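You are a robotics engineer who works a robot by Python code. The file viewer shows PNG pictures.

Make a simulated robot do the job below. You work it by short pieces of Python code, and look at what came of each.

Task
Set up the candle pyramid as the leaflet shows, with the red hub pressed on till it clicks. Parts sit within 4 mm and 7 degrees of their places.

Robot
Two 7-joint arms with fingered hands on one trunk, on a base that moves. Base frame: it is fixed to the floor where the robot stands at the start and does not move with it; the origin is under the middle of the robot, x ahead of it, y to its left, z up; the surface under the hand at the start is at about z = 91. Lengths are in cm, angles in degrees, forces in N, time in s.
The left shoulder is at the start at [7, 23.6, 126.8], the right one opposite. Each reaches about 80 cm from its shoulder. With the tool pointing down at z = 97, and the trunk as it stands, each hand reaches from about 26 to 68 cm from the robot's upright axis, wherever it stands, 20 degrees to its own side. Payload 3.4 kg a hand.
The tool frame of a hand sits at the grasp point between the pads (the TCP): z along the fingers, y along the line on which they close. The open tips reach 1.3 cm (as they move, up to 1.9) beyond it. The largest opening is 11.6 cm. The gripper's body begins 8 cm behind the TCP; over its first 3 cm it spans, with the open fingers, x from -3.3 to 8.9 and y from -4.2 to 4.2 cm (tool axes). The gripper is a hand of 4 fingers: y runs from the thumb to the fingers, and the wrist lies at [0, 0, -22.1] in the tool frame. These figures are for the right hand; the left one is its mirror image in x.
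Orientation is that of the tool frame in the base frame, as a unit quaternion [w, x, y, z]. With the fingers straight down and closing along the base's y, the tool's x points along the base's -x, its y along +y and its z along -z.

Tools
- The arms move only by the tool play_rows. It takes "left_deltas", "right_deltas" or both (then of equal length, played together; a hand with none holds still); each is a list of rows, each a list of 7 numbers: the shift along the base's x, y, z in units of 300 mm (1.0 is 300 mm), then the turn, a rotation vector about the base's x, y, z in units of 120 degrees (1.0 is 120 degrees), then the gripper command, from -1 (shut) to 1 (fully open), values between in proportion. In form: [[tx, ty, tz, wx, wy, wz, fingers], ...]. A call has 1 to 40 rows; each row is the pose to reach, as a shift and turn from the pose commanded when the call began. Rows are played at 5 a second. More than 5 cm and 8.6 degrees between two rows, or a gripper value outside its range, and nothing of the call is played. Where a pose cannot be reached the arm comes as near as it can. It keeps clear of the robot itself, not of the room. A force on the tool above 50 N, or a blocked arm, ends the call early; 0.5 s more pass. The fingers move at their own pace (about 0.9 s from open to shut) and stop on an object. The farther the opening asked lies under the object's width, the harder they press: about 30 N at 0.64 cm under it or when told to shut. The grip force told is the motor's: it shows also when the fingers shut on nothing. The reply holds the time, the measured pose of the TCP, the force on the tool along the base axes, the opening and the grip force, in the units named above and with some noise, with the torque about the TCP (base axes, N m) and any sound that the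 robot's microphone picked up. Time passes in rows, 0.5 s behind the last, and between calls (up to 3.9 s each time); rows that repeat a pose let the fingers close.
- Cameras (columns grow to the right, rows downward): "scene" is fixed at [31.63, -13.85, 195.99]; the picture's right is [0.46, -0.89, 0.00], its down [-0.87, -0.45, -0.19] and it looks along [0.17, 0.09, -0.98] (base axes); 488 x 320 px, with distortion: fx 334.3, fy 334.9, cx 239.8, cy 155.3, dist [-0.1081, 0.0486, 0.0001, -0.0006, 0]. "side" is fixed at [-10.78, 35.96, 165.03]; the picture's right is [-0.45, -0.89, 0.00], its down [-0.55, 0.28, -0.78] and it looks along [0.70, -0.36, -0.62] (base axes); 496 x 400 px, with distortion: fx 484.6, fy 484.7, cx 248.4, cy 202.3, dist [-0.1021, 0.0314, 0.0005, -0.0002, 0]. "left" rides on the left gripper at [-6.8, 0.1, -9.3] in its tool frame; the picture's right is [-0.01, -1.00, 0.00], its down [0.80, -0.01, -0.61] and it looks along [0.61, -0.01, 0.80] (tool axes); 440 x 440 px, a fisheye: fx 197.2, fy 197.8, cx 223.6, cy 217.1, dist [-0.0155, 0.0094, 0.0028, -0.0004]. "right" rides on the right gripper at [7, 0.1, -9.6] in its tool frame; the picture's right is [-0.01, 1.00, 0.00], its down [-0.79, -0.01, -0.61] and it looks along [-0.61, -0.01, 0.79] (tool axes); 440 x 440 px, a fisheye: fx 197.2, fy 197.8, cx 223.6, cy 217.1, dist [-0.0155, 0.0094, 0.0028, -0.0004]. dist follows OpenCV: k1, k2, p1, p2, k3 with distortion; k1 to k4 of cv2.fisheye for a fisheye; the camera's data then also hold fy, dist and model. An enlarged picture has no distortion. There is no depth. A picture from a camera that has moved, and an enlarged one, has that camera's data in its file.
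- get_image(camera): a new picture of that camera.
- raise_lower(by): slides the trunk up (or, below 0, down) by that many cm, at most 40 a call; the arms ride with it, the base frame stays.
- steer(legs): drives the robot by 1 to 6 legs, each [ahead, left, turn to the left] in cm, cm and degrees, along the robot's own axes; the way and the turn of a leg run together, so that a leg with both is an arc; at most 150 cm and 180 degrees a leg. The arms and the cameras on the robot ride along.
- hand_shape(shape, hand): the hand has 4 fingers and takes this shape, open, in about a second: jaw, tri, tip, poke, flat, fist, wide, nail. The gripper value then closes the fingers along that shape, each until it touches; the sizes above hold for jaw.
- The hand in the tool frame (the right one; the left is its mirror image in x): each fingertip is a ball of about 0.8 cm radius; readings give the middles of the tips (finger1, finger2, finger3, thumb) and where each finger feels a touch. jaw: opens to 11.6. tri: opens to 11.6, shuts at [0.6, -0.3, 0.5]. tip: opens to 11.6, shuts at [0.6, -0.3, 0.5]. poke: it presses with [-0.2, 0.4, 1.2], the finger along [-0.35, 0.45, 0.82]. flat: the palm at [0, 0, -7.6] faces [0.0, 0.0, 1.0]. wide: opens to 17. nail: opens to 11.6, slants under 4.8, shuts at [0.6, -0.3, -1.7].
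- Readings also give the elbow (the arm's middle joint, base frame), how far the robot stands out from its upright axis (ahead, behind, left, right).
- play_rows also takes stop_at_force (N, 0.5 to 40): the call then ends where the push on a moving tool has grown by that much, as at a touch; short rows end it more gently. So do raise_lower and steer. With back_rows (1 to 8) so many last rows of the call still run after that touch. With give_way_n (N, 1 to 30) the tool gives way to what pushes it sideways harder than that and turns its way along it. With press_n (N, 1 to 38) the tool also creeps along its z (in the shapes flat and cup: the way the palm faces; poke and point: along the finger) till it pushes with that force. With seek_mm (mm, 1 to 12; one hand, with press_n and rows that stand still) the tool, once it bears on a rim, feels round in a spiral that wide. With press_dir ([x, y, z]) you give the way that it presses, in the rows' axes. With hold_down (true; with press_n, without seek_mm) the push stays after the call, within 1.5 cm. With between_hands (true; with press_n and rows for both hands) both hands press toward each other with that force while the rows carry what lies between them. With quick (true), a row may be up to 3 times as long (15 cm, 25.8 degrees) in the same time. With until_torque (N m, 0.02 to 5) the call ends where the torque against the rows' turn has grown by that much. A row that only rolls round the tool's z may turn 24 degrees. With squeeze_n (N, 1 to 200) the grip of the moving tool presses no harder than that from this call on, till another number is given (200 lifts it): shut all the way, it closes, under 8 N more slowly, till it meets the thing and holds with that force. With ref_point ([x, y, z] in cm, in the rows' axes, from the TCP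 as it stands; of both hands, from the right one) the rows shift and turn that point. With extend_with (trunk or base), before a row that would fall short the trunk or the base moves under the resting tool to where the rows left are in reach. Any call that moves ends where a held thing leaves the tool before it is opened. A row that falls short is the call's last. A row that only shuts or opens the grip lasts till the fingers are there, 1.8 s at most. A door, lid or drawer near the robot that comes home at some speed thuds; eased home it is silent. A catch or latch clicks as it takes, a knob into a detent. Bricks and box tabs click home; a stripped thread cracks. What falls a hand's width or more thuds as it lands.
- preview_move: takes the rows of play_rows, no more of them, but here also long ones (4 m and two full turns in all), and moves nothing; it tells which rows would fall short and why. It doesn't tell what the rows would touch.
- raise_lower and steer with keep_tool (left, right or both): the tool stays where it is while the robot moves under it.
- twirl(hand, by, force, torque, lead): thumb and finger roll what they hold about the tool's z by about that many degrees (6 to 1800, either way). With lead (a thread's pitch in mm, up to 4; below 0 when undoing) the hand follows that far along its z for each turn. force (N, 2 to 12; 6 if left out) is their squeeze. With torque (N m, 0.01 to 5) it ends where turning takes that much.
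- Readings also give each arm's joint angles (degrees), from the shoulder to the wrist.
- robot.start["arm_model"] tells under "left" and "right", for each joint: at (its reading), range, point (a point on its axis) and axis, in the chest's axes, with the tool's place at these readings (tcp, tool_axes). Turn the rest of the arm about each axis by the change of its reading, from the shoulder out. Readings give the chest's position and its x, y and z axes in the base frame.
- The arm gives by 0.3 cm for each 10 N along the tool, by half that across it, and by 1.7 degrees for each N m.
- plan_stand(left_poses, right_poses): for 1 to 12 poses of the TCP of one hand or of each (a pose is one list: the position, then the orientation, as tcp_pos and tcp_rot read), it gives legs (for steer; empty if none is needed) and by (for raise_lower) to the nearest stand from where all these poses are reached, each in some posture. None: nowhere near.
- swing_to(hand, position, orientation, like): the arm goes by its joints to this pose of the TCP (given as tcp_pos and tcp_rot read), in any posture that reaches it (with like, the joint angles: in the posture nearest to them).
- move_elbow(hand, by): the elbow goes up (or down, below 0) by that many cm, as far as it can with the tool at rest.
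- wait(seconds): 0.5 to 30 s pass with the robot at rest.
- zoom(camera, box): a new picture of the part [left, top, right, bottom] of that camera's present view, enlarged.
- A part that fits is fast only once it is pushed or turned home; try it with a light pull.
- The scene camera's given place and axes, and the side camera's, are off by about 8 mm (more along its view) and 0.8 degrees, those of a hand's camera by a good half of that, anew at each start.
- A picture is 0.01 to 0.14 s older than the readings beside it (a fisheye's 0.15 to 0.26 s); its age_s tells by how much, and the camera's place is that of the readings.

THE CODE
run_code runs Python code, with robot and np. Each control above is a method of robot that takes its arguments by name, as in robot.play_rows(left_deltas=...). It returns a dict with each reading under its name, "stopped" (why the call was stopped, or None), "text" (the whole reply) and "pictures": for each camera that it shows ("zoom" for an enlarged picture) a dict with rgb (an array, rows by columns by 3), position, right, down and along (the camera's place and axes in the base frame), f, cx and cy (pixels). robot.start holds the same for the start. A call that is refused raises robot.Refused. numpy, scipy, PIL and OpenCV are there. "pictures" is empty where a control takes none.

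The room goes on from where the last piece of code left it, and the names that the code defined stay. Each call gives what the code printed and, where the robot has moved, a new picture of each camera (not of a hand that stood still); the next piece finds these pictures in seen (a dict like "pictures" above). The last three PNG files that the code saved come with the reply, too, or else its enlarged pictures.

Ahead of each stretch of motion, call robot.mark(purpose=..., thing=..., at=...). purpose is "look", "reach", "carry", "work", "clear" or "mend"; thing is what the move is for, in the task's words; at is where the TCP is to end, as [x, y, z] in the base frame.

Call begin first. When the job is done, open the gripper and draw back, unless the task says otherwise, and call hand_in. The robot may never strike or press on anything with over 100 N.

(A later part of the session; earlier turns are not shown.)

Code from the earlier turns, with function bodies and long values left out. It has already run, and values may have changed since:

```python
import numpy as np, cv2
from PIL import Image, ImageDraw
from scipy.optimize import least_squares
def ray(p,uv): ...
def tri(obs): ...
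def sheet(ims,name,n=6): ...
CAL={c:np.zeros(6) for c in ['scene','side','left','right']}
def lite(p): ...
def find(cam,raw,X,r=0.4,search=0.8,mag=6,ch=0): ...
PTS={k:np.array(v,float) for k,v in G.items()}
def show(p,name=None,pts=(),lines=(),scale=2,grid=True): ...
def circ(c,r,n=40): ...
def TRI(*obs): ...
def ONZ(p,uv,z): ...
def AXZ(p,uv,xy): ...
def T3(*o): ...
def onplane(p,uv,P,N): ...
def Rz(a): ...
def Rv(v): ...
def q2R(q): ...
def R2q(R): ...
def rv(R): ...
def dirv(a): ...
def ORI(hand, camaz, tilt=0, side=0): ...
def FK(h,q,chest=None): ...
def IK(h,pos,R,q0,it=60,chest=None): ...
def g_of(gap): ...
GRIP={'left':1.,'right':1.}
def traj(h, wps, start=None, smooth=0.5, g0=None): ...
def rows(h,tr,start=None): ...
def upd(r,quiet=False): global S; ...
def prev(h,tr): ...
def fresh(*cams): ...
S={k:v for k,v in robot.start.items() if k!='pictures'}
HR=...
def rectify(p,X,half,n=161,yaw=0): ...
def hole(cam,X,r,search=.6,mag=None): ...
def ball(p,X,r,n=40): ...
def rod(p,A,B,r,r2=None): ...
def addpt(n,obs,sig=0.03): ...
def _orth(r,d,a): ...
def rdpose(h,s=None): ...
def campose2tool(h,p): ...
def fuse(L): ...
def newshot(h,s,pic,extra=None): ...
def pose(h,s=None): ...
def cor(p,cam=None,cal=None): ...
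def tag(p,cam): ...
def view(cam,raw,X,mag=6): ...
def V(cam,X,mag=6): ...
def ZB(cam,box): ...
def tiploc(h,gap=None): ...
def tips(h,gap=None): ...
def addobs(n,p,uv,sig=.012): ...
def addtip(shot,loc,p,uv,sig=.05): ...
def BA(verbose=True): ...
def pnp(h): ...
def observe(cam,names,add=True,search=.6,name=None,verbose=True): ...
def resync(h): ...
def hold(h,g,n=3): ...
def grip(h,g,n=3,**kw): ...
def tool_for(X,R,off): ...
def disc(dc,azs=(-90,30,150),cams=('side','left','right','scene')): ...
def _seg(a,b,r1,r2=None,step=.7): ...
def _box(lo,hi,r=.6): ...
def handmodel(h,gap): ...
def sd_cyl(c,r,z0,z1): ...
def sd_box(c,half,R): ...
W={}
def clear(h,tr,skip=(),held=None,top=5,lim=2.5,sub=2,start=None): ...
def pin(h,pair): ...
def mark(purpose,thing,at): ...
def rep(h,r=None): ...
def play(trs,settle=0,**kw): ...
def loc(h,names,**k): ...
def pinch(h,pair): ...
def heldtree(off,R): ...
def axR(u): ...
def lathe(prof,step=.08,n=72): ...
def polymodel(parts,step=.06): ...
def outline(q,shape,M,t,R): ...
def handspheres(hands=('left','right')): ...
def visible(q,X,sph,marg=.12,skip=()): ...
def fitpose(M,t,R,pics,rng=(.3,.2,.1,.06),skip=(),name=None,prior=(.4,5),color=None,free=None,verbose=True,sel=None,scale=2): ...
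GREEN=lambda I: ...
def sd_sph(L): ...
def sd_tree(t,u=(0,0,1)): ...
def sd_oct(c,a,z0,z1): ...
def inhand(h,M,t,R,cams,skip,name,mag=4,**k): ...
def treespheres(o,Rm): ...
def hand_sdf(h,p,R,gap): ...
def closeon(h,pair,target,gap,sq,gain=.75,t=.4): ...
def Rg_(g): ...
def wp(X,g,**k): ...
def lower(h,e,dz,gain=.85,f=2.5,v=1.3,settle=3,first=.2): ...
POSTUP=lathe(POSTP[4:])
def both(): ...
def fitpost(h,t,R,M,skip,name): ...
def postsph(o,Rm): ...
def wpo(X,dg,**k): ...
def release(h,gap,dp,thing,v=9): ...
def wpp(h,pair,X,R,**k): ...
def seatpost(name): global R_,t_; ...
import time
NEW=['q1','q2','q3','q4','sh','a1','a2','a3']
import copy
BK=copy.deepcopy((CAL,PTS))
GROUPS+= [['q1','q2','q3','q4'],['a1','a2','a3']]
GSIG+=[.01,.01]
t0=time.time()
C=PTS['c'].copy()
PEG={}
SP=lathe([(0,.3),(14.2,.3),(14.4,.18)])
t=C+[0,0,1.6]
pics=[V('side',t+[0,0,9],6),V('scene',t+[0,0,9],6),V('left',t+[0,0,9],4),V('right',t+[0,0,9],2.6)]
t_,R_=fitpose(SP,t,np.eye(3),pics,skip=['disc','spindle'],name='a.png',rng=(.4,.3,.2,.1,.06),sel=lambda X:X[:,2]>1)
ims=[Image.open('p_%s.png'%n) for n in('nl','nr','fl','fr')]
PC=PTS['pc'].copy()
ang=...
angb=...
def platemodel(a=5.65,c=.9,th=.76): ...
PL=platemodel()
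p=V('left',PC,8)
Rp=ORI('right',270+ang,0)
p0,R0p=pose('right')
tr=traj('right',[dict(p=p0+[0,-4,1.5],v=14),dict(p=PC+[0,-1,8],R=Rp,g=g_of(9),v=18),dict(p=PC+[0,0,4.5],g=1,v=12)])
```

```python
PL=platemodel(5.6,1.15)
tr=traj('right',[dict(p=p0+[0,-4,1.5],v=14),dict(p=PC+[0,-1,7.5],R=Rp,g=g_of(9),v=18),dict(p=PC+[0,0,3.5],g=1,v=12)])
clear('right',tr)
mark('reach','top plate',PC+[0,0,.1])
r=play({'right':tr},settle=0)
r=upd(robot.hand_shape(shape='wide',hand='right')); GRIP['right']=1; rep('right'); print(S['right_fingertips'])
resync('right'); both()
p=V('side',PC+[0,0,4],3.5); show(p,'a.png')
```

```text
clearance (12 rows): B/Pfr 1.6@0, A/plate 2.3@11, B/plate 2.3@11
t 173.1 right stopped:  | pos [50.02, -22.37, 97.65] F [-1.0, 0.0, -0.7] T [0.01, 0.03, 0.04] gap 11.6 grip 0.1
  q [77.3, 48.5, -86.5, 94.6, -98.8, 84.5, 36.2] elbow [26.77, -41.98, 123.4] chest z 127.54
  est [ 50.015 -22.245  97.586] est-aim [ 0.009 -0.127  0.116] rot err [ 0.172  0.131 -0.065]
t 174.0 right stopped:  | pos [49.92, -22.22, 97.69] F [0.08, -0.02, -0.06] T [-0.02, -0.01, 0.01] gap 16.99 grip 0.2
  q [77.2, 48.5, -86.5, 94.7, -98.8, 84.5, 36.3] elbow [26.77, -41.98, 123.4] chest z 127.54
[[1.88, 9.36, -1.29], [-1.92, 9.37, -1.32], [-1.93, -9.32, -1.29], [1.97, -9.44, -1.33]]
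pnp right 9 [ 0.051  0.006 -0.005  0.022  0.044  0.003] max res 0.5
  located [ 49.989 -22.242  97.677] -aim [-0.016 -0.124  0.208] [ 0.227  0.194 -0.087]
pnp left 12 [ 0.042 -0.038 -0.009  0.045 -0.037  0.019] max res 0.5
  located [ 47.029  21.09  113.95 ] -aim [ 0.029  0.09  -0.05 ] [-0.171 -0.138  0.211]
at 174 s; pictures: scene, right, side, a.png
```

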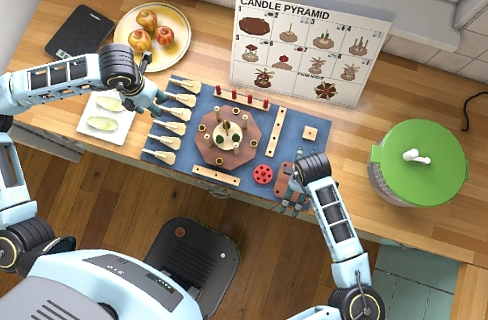

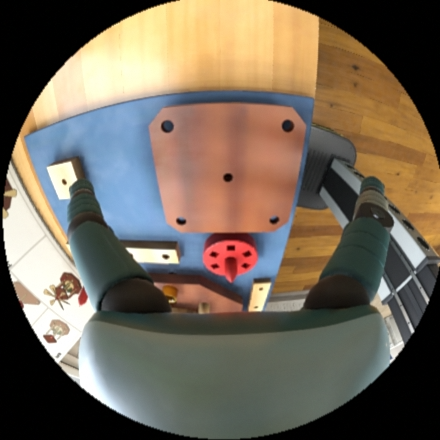

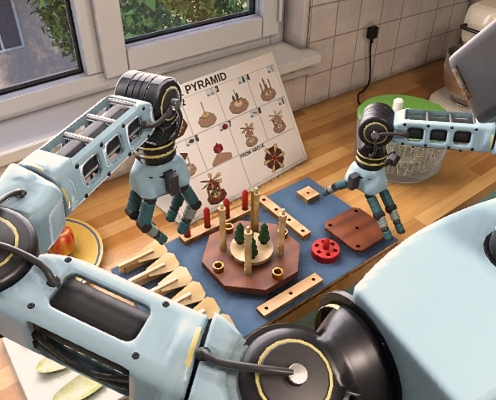

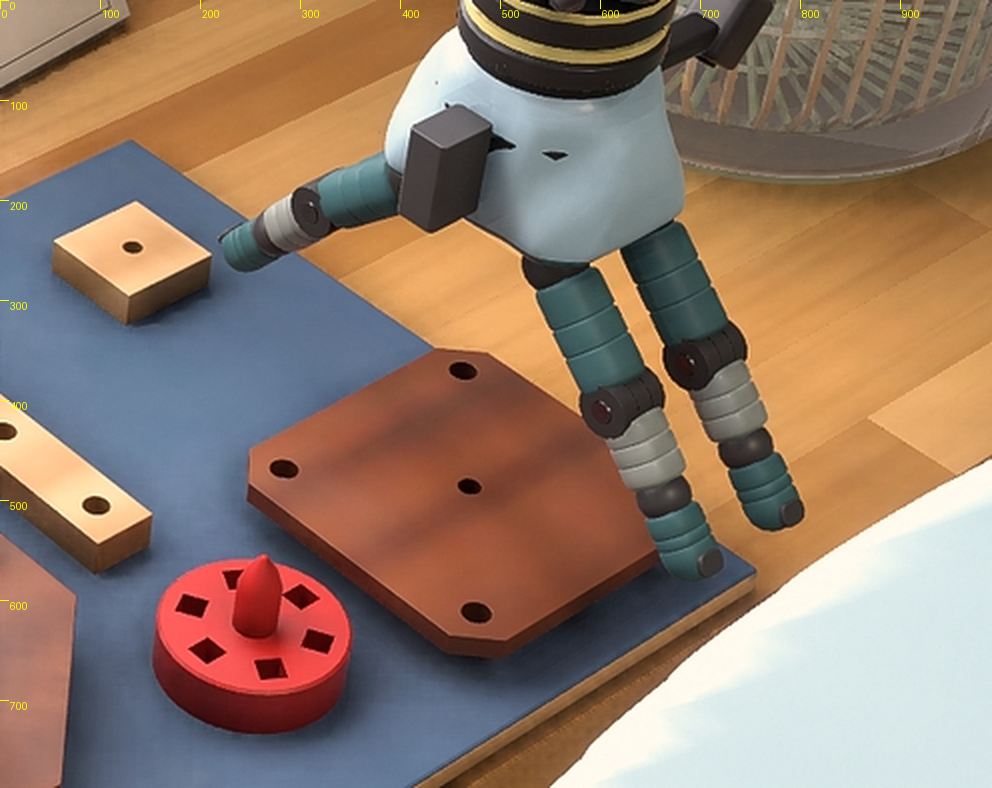

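```python
gw=lambda gap: float(gap/17*2-1)
p,R=pose('right')
tr=traj('right',[dict(p=PC+[0,0,1.5],R=Rp,g=gw(13.6),v=6),dict(p=PC+[0,0,.2],g=gw(12.8),v=4)],smooth=.3)
r=play({'right':tr},settle=3); print(S['right_fingertips']); both()
p,R=pose('right'); ft=np.array(S['right_fingertips'])@R.T+p; print((ft-PC)@Rz(ang))
show(V('side',PC+[0,0,2],5),'a.png'); show(V('right',PC,1.6),'b.png')
```

```text
t 176.0 right stopped:  | pos [50.08, -22.07, 94.14] F [0.25, -0.18, -0.17] T [0.0, 0.02, -0.01] gap 12.81 grip 0.0
  q [74.1, 46.9, -88.1, 92.3, -101.7, 80.8, 36.2] elbow [27.01, -41.53, 121.66] chest z 127.54
  est [ 50.033 -22.075  94.156] est-aim [ 0.027  0.044 -0.014] rot err [-0.157 -0.01  -0.058]
[[1.89, 7.07, 0.19], [-1.99, 7.17, 0.21], [-1.94, -7.05, 0.17], [1.76, -7.19, 0.04]]
pnp right 7 [ 0.045 -0.002  0.041 -0.031  0.02  -0.056] max res 0.6
  located [ 50.078 -22.076  94.197] -aim [0.072 0.042 0.028] [-0.188  0.01  -0.114]
pnp left 11 [ 0.035 -0.038 -0.01   0.043 -0.042  0.021] max res 0.5
  located [ 47.022  21.094 113.948] -aim [ 0.022  0.094 -0.052] [-0.175 -0.143  0.214]
[[-6.995 -1.848  0.049]
 [-7.088  2.032  0.017]
 [ 7.132  1.954  0.046]
 [ 7.265 -1.746  0.188]]
at 176 s; pictures: scene, right, side, a.png, b.png
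```

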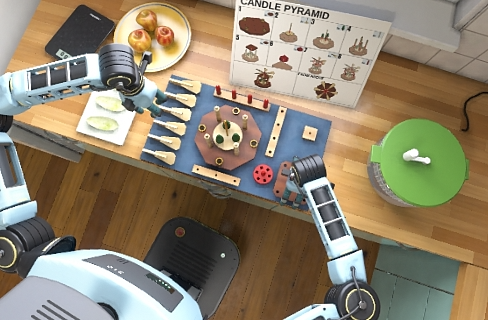

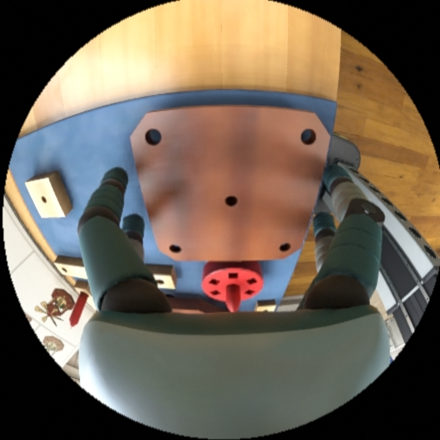

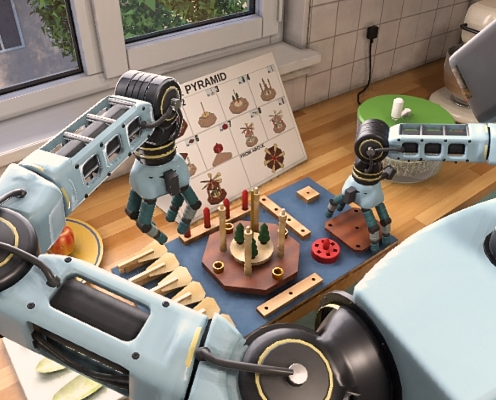

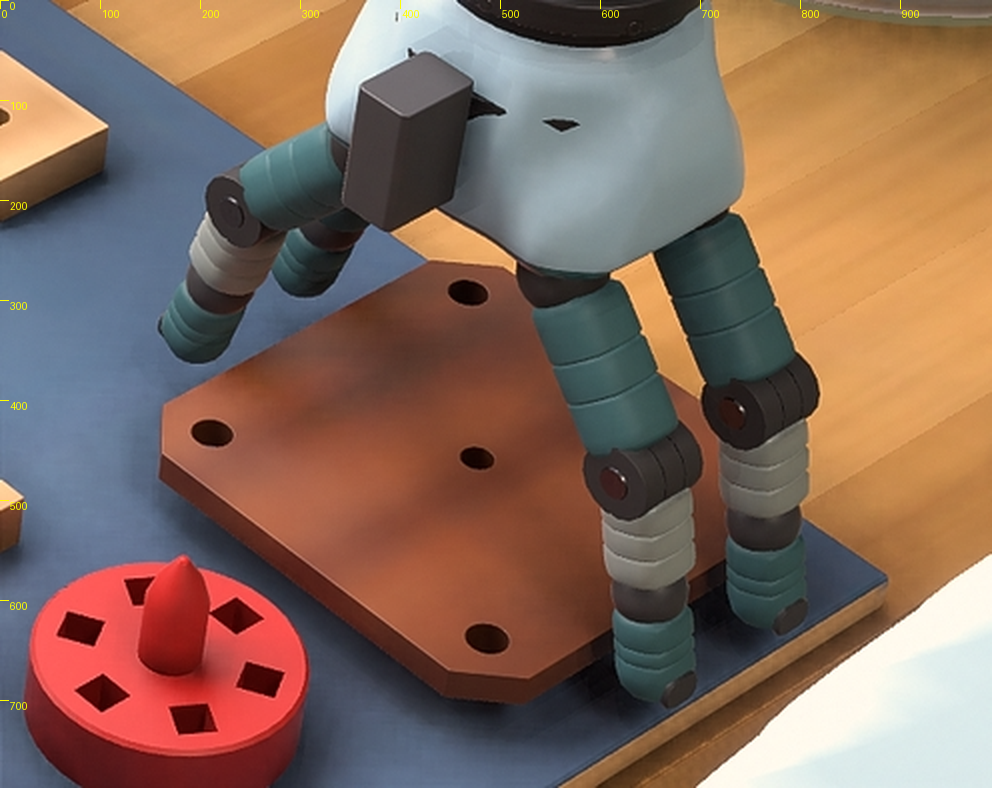

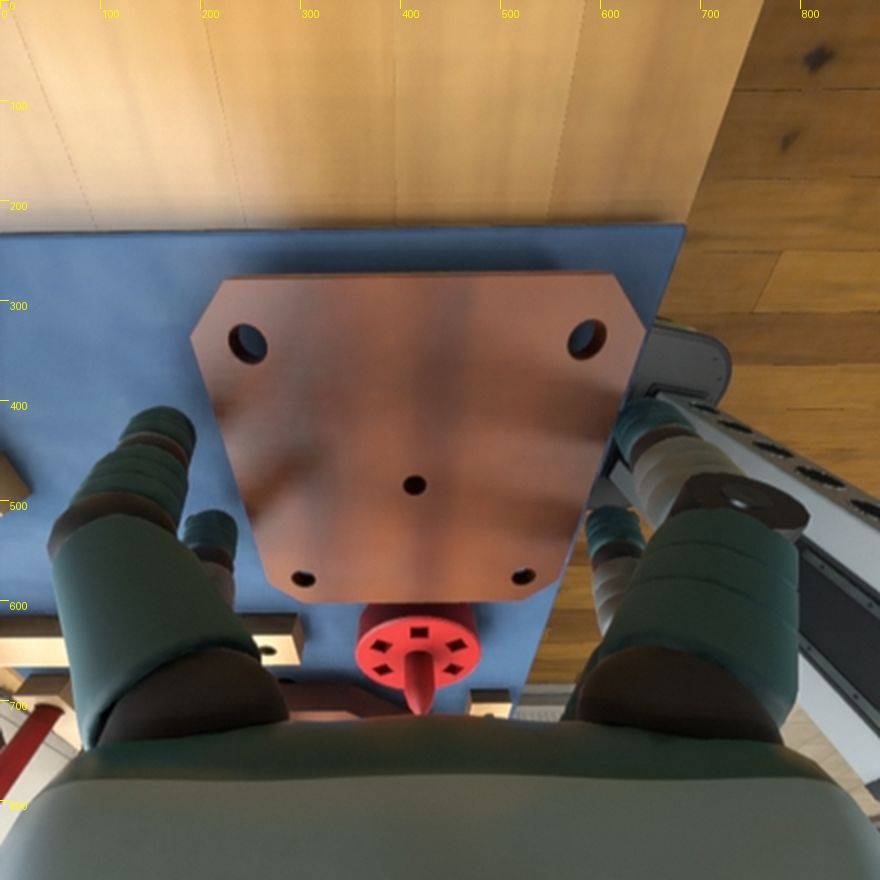

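```python
ims=[]
for i in range(4):
    q=V('right',ft[i],6); show(q,'t%d.png'%i,lines=[ball(q,ft[i],.8),np.vstack([PL['parts'][0][0::2],PL['parts'][0][0]])@Rz(ang).T+PC]); ims.append(Image.open('t%d.png'%i).resize((600,600)))
o=Image.new('RGB',(1200,1200))
for i,im in enumerate(ims): o.paste(im,((i%2)*600,(i//2)*600))
o.save('b.png')
q=V('side',PC+[0,0,2],5); show(q,'a.png',lines=[ball(q,x,.8) for x in ft])
q=V('scene',PC+[0,0,2],5); show(q,'c.png',lines=[ball(q,x,.8) for x in ft])
```

```text
at 176 s; pictures: b.png, a.png, c.png
```

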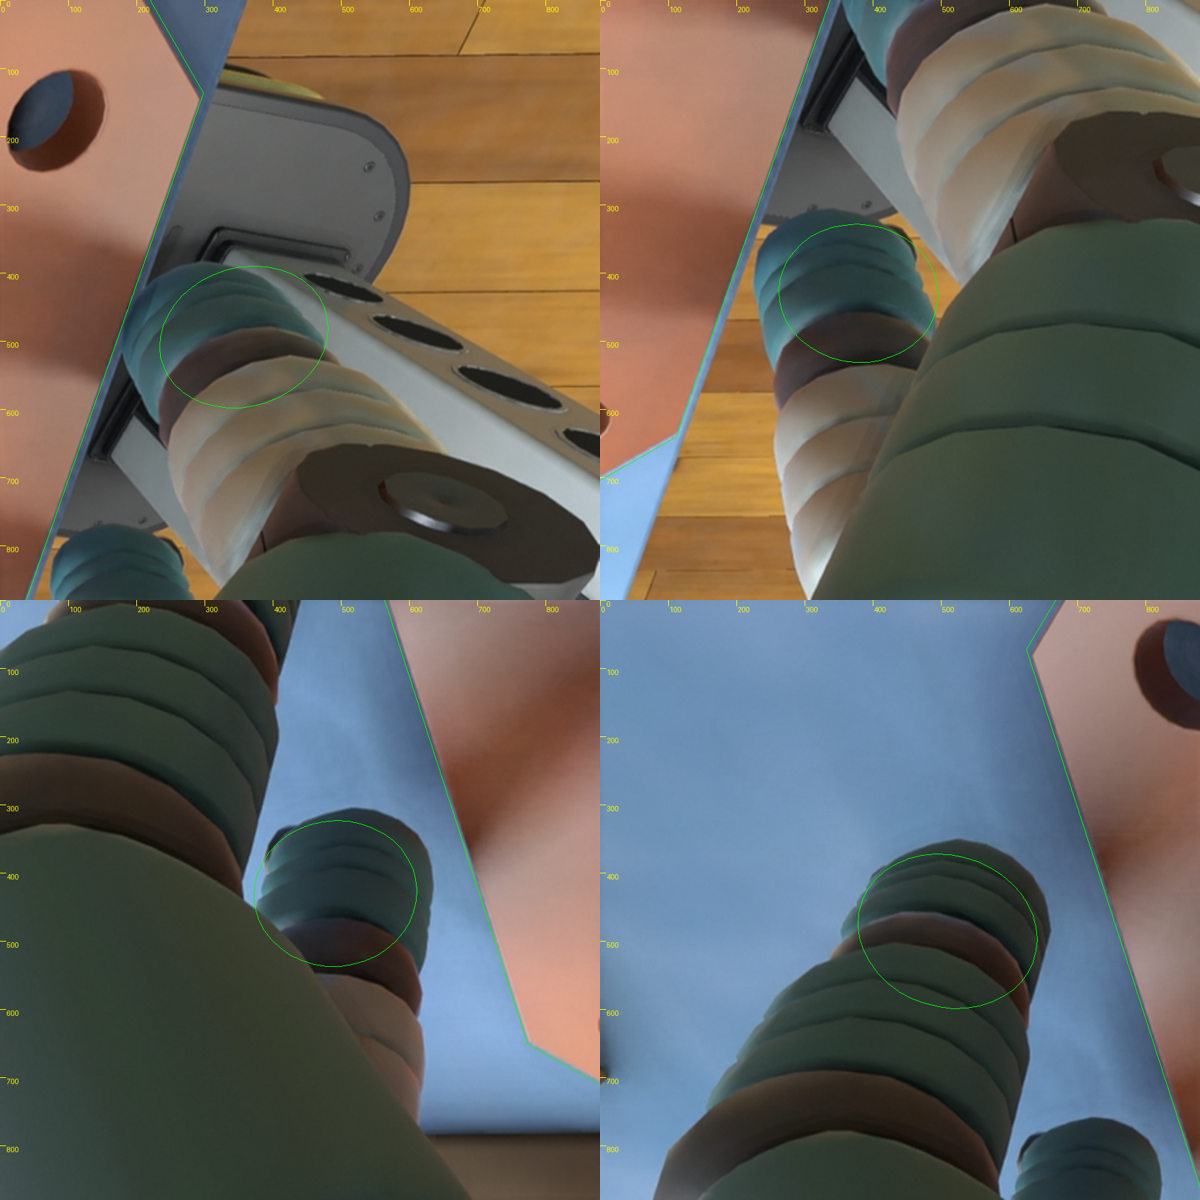

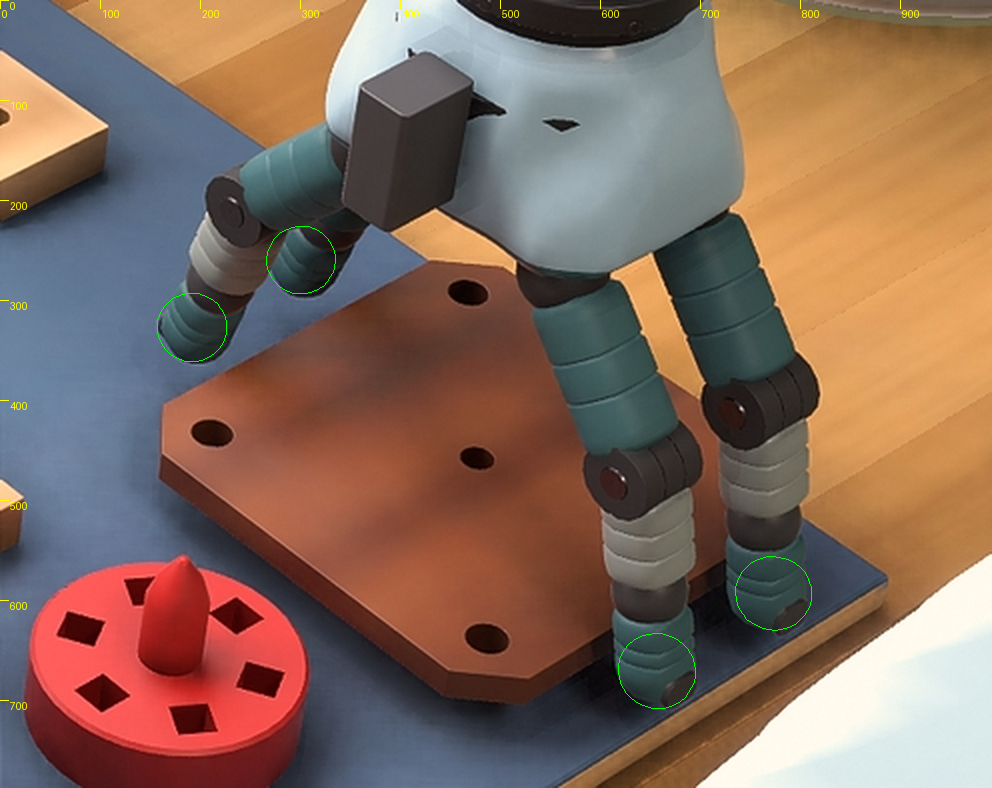

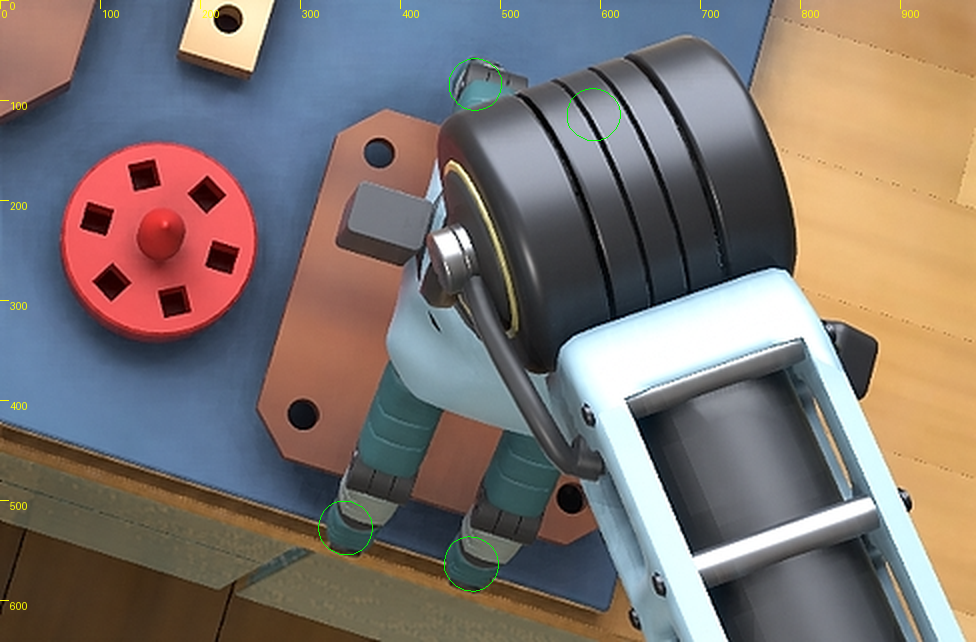

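```python
p,R=pose('right'); dl=-.11*dirv(ang)+[0,-.03,-.28]
tr=traj('right',[dict(p=p+dl,g=gw(11.9),t=.4)],smooth=.2); tr+=[(tr[-1][0],R,tr[-1][2])]+[(tr[-1][0],R,-1)]*2
r=play({'right':tr},squeeze_n=7.5); print(S['right_fingertips'])
PH=['pc','pnr','pnl','pfl','pfr']; ALLH=NEW
both()
for c in('right','side','scene','left'): print(c); observe(c,PH,add=False)
show(V('side',PC+[0,0,2],5),'a.png'); show(V('right',PC,1.6),'b.png')
```

```text
t 178.4 right stopped:  | pos [49.85, -22.07, 93.83] F [0.0, 0.02, 0.34] T [-0.06, 0.05, -0.02] gap 10.93 grip 7.4
  q [73.7, 47.0, -88.3, 92.5, -101.9, 80.5, 36.4] elbow [26.85, -41.66, 121.83] chest z 127.54
  | right_touch: [[1.99, 5.72, -0.13], [-1.9, 5.79, -0.19], [-1.97, -5.53, -0.15], [1.82, -5.43, -0.19]]
  est [ 49.941 -22.122  93.902] est-aim [-0.029  0.004 -0.015] rot err [-0.044  0.002 -0.002]
[[1.85, 6.39, 0.49], [-1.89, 6.4, 0.54], [-1.9, -6.03, 0.36], [1.8, -6.15, 0.54]]
pnp right 2 [-0.049 -0.001 -0.058 -0.016  0.105  0.046] max res 0.5
  located [ 49.891 -22.122  93.845] -aim [-0.078  0.003 -0.072] [-0.06   0.107  0.045]
pnp left 7 [ 0.037 -0.037 -0.007  0.032  0.01   0.019] max res 0.5
  located [ 47.006  21.1   113.956] -aim [ 0.006  0.1   -0.044] [-0.182 -0.156  0.214]
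right
  pc right [-0.221 -0.049] [0.769 0.788]
  pnr right [-0.188 -0.062] [0.947 0.961]
  pnl right [-0.236 -0.084] [0.929 0.955]
  pfl right [-0.247 -0.027] [0.943 0.951]
  pfr right [-0.212  0.003] [0.962 0.972]
side
  pc side [-0.265 -0.058] [0.755 0.781]
  pnl side [-0.279 -0.099] [0.942 0.955]
  pfl side [-0.295 -0.054] [0.943 0.955]
  pfr side [-0.239 -0.045] [0.925 0.948]
scene
  pnr scene [-0.278 -0.052] [0.83  0.937]
  pnl scene [-0.291 -0.097] [0.948 0.952]
  pfl scene [-0.301 -0.052] [0.963 0.968]
left
  pc left [-0.278 -0.088] [0.751 0.782]
  pnr left [-0.255 -0.073] [0.92  0.941]
  pnl left [-0.299 -0.099] [0.924 0.953]
  pfl left [-0.306 -0.078] [0.932 0.962]
at 178 s; pictures: scene, right, side, a.png, b.png
```

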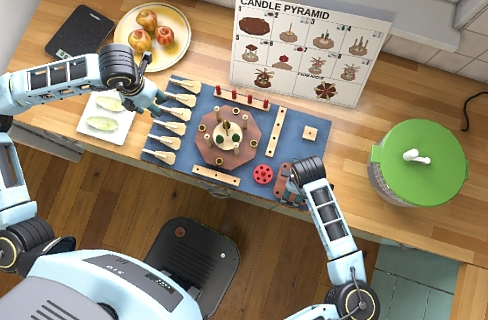

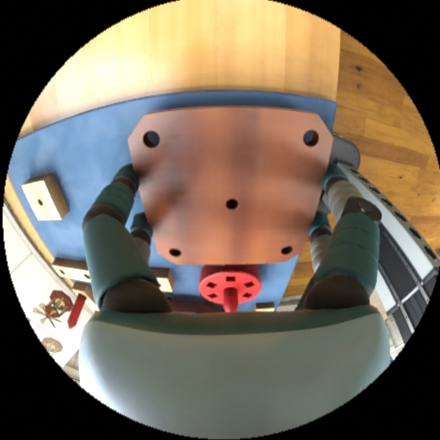

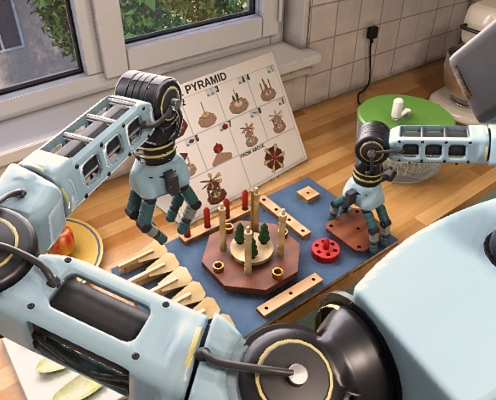

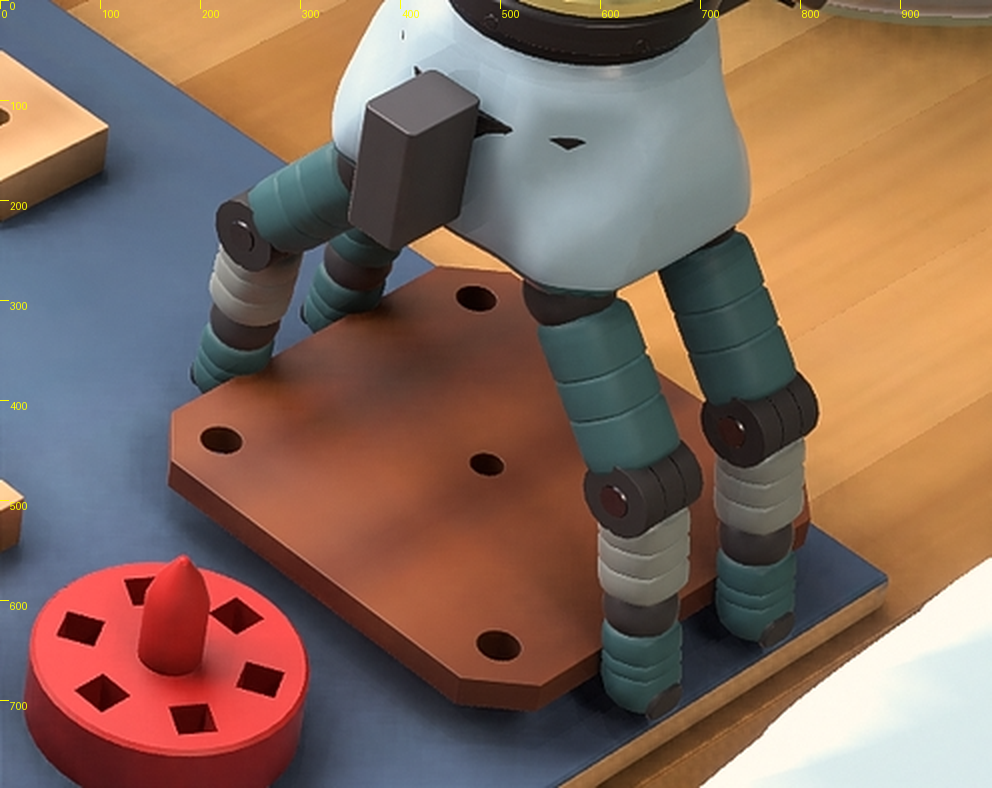

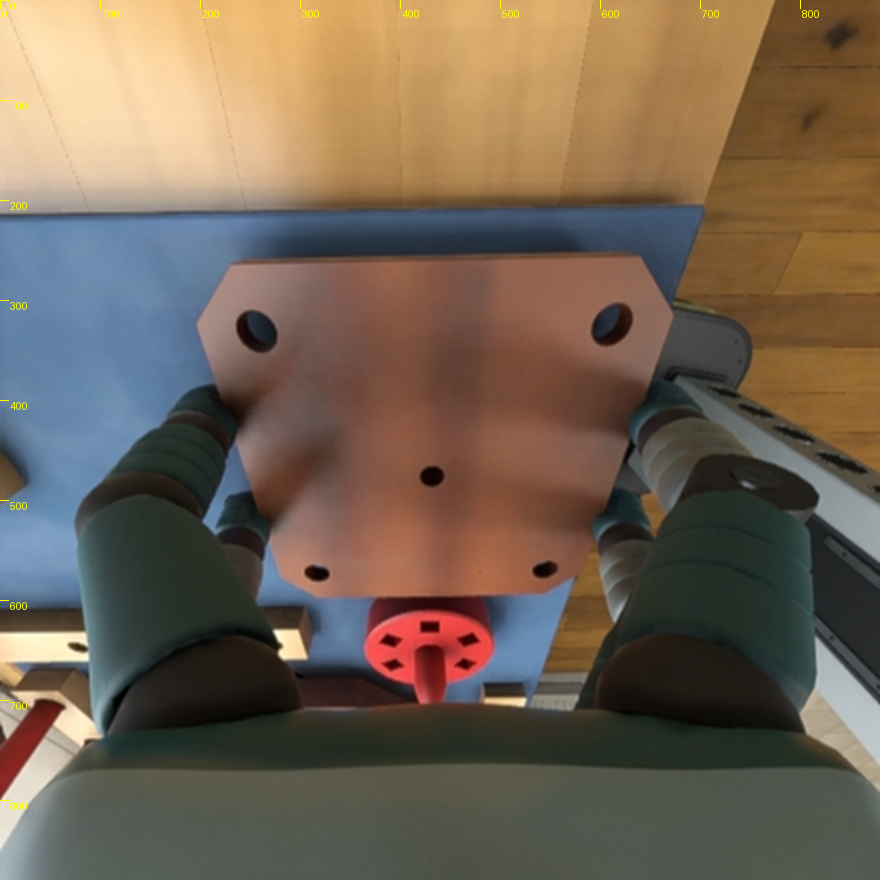

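```python
PHL={n:Rz(-ang)@(PTS[n]-PC)*[1,1,0] for n in PH}
def holeR(cam,X,Rm,r,search=.5):
    # hole on a nearly level plane
    return hole(cam,X,r,search)
def fitplate(t,R,cams=('right','side','scene','left'),wr=1.,name=None,search=.5):
    ob=[]; ims=[]
    for c in cams:
        for n in PH:
            h=hole(c,t+R@PHL[n],HR[n],search)
            if h is None: continue
            cv2.putText(h['im'],n+' '+c,(2,12),0,.45,(255,255,0)); ims.append(h['im'])
            if h['ok']: q=cor(h['p']); ob.append((c,n,q['position'],ray(q,h['uv'])))
    if name: sheet(ims,name,7)
    def fit(ob):
        def f(x):
            Rn=Rv(x[3:])@R; return np.concatenate([np.cross(t+x[:3]+Rn@PHL[n]-o,d/np.linalg.norm(d))/.02*(wr if c=='right' else 1) for c,n,o,d in ob]+[x[:3]/.5,x[3:]/3])
        s=least_squares(f,np.zeros(6),loss='soft_l1',f_scale=1.5); return t+s.x[:3],Rv(s.x[3:])@R,np.abs(f(s.x)[:-6]).max()*.02
    out={}
    for lab,o in(('all',ob),('hand',[o for o in ob if o[0]=='right']),('others',[o for o in ob if o[0]!='right'])):
        if len(o)<3: continue
        out[lab]=fit(o); print(lab,len(o),out[lab][0],'rot',rv(out[lab][1]@Rz(-ang)),'max res %.3f'%out[lab][2])
    return out
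o=fitplate(PC+[-.28,-.07,0],Rz(ang))
p,R=pose('right'); tP,RP=o['all'][:2]; o_t=R.T@(tP-p); R_t=R.T@RP; print(o_t)
th,Rh=o['hand'][:2]; oh0=R.T@(th-p); Rh0=R.T@Rh
SPT=t_+R_[:,2]*14.4; print('spindle tip',SPT)
Rs=Rz(angb)@R_t.T
tgt=np.array([SPT[0]+.01,SPT[1]-.01,110.35+.76+.45])
tr=traj('right',[dict(p=p+[0,0,2],v=5),dict(p=p+[.3,1,10],v=14),wpo(tgt+[-1.5,-13,1.3],0,v=16),wpo(tgt+[0,-.3,1.3],0,v=13),wpo(tgt+[0,0,.9],0,v=3),wpo(tgt,0,v=2.5)],smooth=.6)
heldP=np.array([np.r_[o_t+R_t@[x,y,-.38],.4] for x in np.linspace(-5.2,5.2,14) for y in np.linspace(-5.2,5.2,14)])
del W['plate']
clear('right',[(a,b,g_of(11)) for a,b,g in tr],held=heldP,start=(p,R)); prev('right',tr); print(tr[-1][0])
```

```text
all 16 [ 49.739 -22.176  93.975] rot [ 0.052 -0.172  0.296] max res 0.042
hand 5 [ 49.777 -22.154  93.952] rot [ 0.029 -0.124  0.325] max res 0.007
others 11 [ 49.723 -22.177  93.981] rot [ 0.074 -0.066  0.265] max res 0.020
[ 0.027  0.16  -0.129]
spindle tip [ 53.191   2.433 110.321]
clearance (20 rows): held/spindle 0.4@19, B/mat 0.5@0, A/mat 0.5@0, held/mat 1.2@0, held/hub 1.3@0
20 rows; every row is in reach
[ 53.353   2.476 111.43 ]
at 178 s; pictures: scene, side, 1557_zoom.png, 1558_zoom.png, 1559_zoom.png
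```

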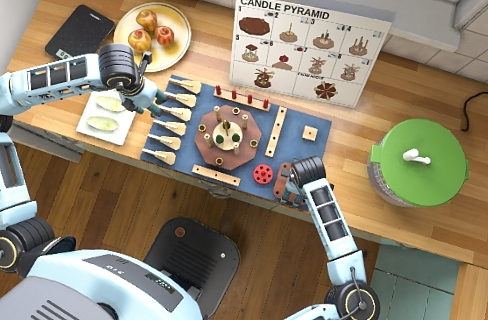

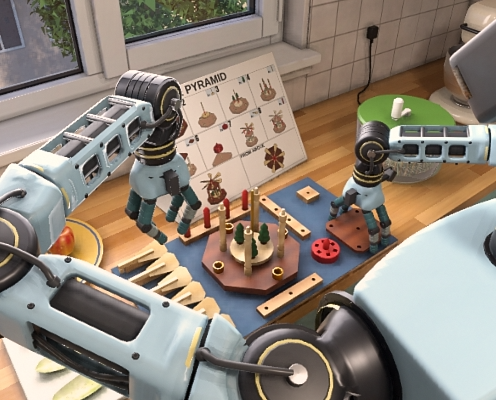

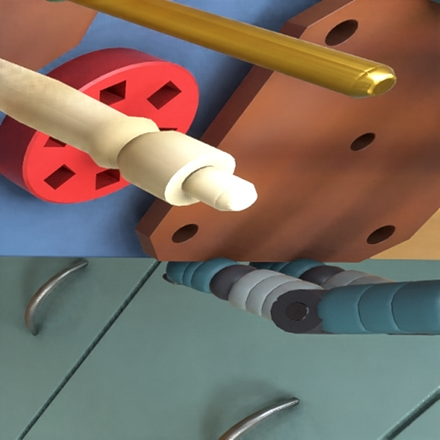

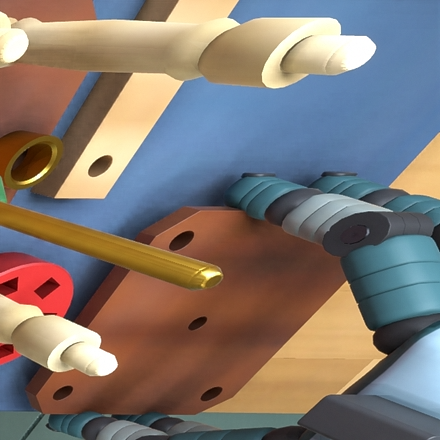

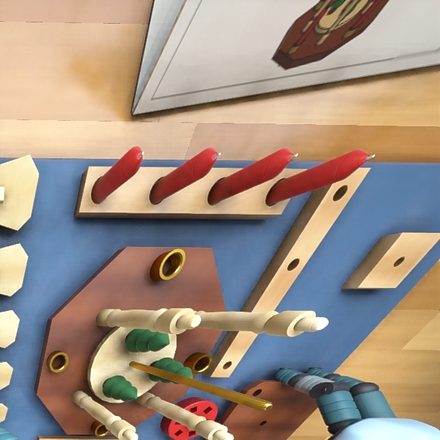

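```python
mark('carry','top plate',tr[-1][0]-[0,0,5.3])
t1=traj('right',[dict(p=p+[0,0,1.2],v=5),dict(p=p+[0,0,3.5],v=9)],smooth=.3)
r=play({'right':t1}); p,R=pose('right')
o=fitplate(p+R@o_t,R@R_t,cams=('right',)); th,Rh=o['hand'][:2]; d=R.T@(th-p)-oh0; print('slip',d,rv((R.T@Rh)@Rh0.T))
if np.linalg.norm(d)<.08 and not r['stopped']:
    tr=traj('right',[dict(p=p+[.3,1,7],v=14),wpo(tgt+[-1.5,-13,1.3],0,v=16),wpo(tgt+[0,-.3,1.3],0,v=13),wpo(tgt+[0,0,.9],0,v=3),wpo(tgt,0,v=2.5)],smooth=.6)
    r=play({'right':tr},settle=4); both(); p,R=pose('right')
    o=fitplate(p+R@o_t,R@R_t,name='c.png'); th,Rh=o['hand'][:2]; print('slip',R.T@(th-p)-oh0); print('tgt',tgt)
    show(V('side',tgt+[0,0,-2],5),'a.png'); show(V('left',tgt+[0,0,-2],4),'b.png')
```

```text
t 179.7 right stopped:  | pos [49.91, -22.14, 97.44] F [0.2, -0.3, -0.1] T [0.01, -0.01, 0.01] gap 10.94 grip 7.5
  q [78.9, 48.4, -88.6, 95.3, -98.4, 83.9, 37.2] elbow [26.91, -42.03, 123.58] chest z 127.27
  | right_touch: [[1.86, 5.68, -0.05], [-1.91, 5.71, -0.19], [-1.92, -5.45, -0.18], [1.74, -5.48, -0.09]]
  est [ 49.882 -22.104  97.369] est-aim [-0.01   0.019  0.024] rot err [ 0.032 -0.09  -0.025]
all 5 [ 49.764 -22.129  97.454] rot [ 0.558 -0.116  0.259] max res 0.027
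hand 5 [ 49.764 -22.129  97.454] rot [ 0.558 -0.116  0.259] max res 0.027
slip [-0.007  0.002  0.022] [-0.012 -0.507  0.04 ]
t 184.9 right stopped:  | pos [53.28, 2.43, 111.3] F [-0.08, -0.2, -0.57] T [0.0, -0.04, 0.07] gap 10.94 grip 7.6
  q [93.8, 1.2, -82.9, 58.5, -90.9, 98.2, 47.4] elbow [34.32, -21.42, 129.68] chest z 127.22
  | right_touch: [[1.89, 5.74, -0.12], [-1.88, 5.69, -0.1], [-1.93, -5.44, -0.14], [1.87, -5.5, -0.03]]
  est [ 53.355   2.497 111.319] est-aim [ 0.002  0.021 -0.111] rot err [ 0.018 -0.273  0.238]
pnp right 6 [0.023 0.035 0.04  0.029 0.006 0.049] max res 0.4
  located [ 53.378   2.533 111.359] -aim [ 0.025  0.057 -0.071] [ 0.048 -0.267  0.287]
pnp left 5 [-0.033  0.066  0.07  -0.037  0.029  0.012] max res 0.6
  located [ 47.058  21.215 113.911] -aim [ 0.058  0.215 -0.089] [-0.262 -0.094  0.186]
all 10 [ 53.266   2.495 111.391] rot [ 0.897 -0.214  0.262] max res 0.053
hand 3 [ 53.256   2.483 111.478] rot [ 0.121 -0.36   0.061] max res 0.000
others 7 [ 53.265   2.47  111.368] rot [ 0.871 -0.107  0.151] max res 0.050
slip [ 0.017  0.011 -0.012]
tgt [ 53.201   2.423 111.56 ]
at 185 s; pictures: scene, right, side, c.png, a.png, b.png
```

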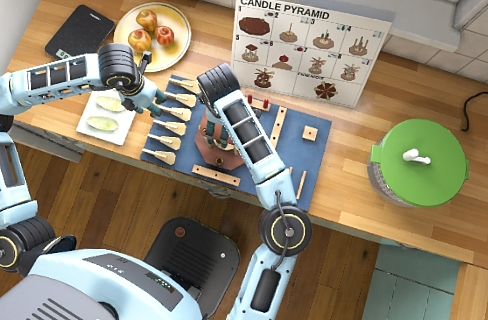

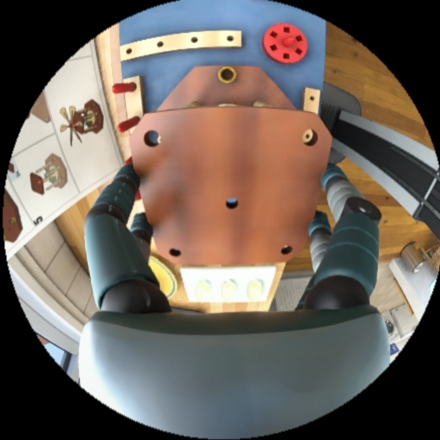

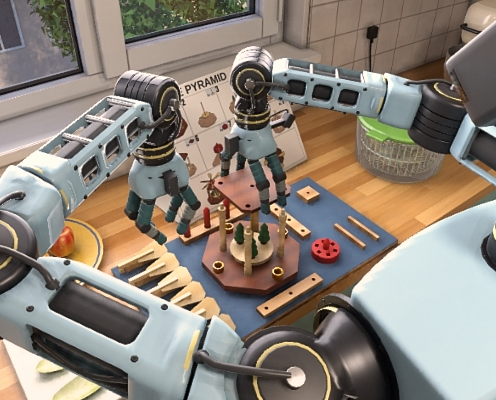

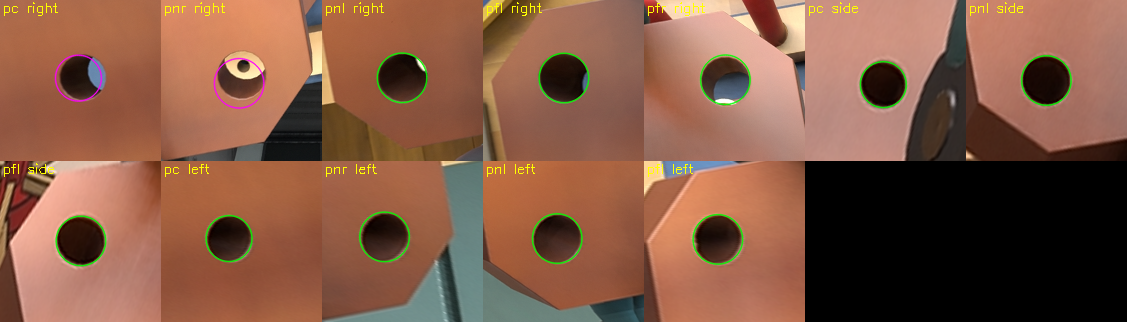

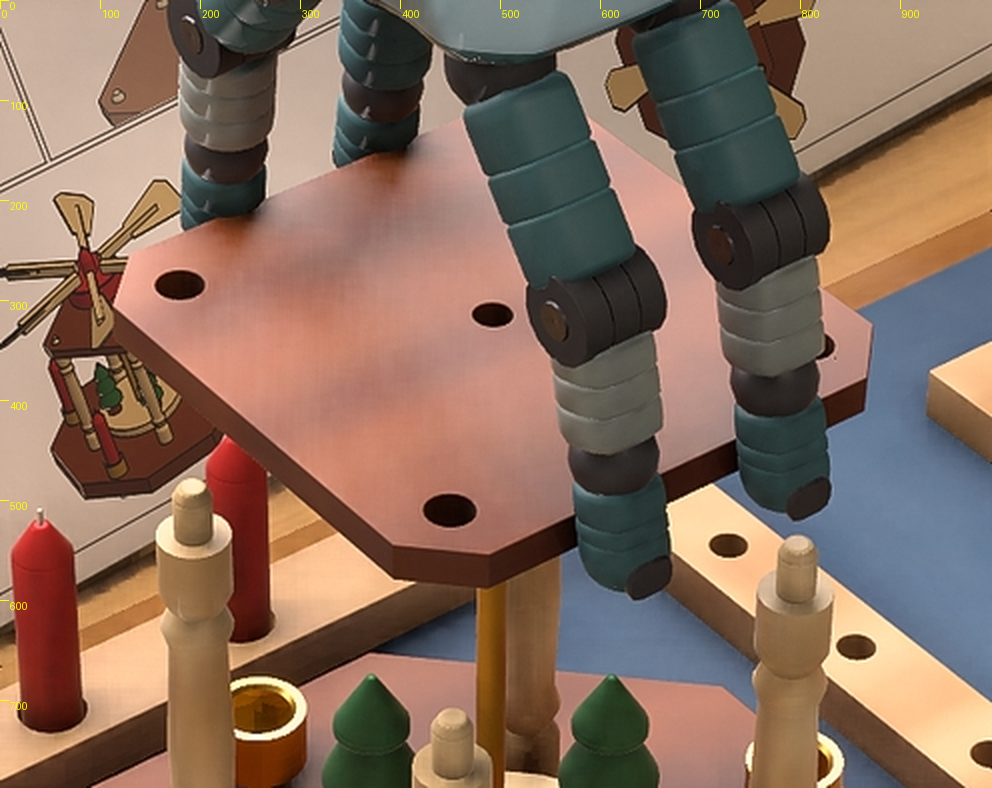

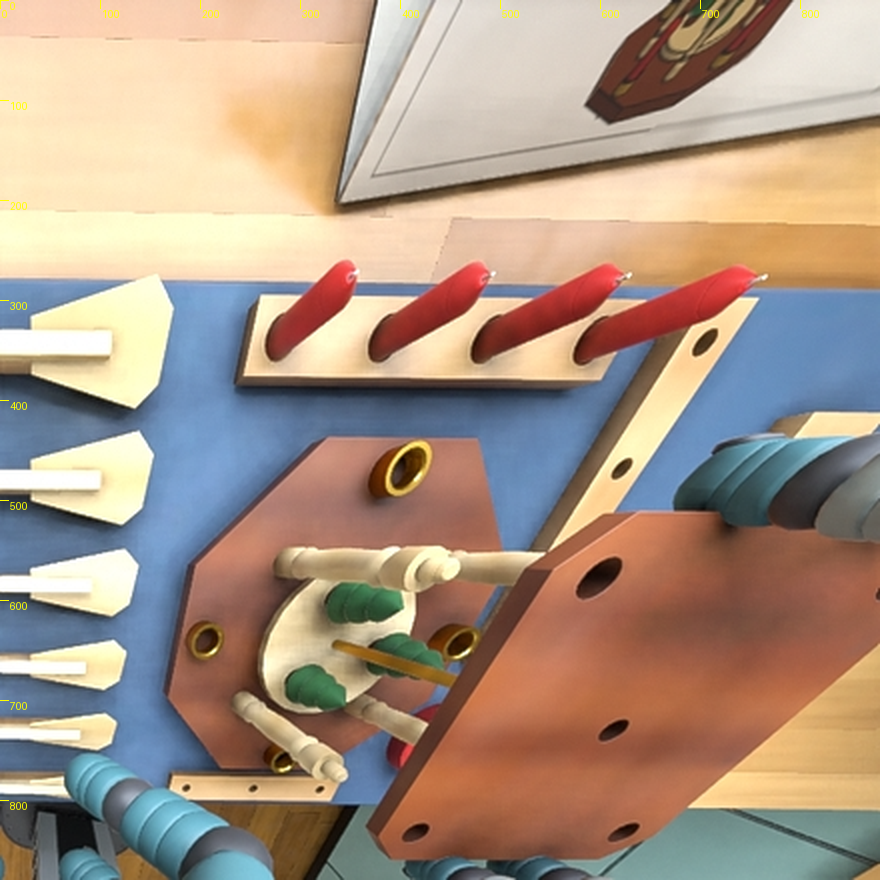

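```python
p,R=pose('right'); dl=np.array([-.055,-.045,0]); Rn=Rv([-.35,.15,-.12])@R
tr=traj('right',[dict(p=p+dl+[0,0,-.1],R=Rn,t=.4),dict(p=p+dl+[0,0,-1.],v=1.3),dict(p=p+dl+[0,0,-3.7],v=2.4)],smooth=.3)
r=play({'right':tr},settle=3,stop_at_force=2); both(); p,R=pose('right')
o=fitplate(p+R@o_t,R@R_t,name='c.png'); th,Rh=o['hand'][:2]; print('slip',R.T@(th-p)-oh0)
t_,R_=o['all'][:2]
for n in('nl','nr','fl','fr'): print(n,t_+R_@PHL['p'+n]-PEG[n])
show(V('side',t_+[0,0,-1],5),'a.png'); show(V('right',t_,1.6),'b.png')
```

```text
t 188.3 right stopped:  | pos [53.41, 2.45, 107.61] F [0.05, -0.01, -0.62] T [-0.02, -0.02, 0.02] gap 10.94 grip 7.4
  q [90.4, 1.3, -84.9, 58.7, -92.4, 95.2, 47.3] elbow [34.46, -21.32, 127.69] chest z 127.22
  | right_touch: [[1.87, 5.65, -0.05], [-1.86, 5.67, -0.05], [-1.87, -5.52, -0.2], [1.78, -5.49, -0.13]]
  est [ 53.35    2.498 107.639] est-aim [ 0.027  0.011 -0.02 ] rot err [0.065 0.177 0.083]
pnp right 5 [ 0.009 -0.021  0.019 -0.055  0.063  0.047] max res 0.5
  located [ 53.359   2.477 107.658] -aim [ 0.036 -0.011 -0.001] [0.01 0.24 0.13]
pnp left 3 [-0.026  0.049  0.062 -0.048  0.026  0.016] max res 0.5
  located [ 47.055  21.213 113.903] -aim [ 0.055  0.213 -0.097] [-0.274 -0.098  0.189]
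all 8 [ 53.28    2.435 107.723] rot [0.59  0.326 0.294] max res 0.022
hand 3 [ 53.3     2.454 107.785] rot [-0.515  0.45   0.73 ] max res 0.003
others 5 [ 53.295   2.423 107.705] rot [0.654 0.383 0.26 ] max res 0.009
slip [ 0.001 -0.055 -0.019]
nl [0.08  0.017 1.188]
nr [ 0.045 -0.021  1.118]
fl [0.006 0.067 1.18 ]
fr [0.108 0.048 1.104]
at 188 s; pictures: scene, right, side, c.png, a.png, b.png
```

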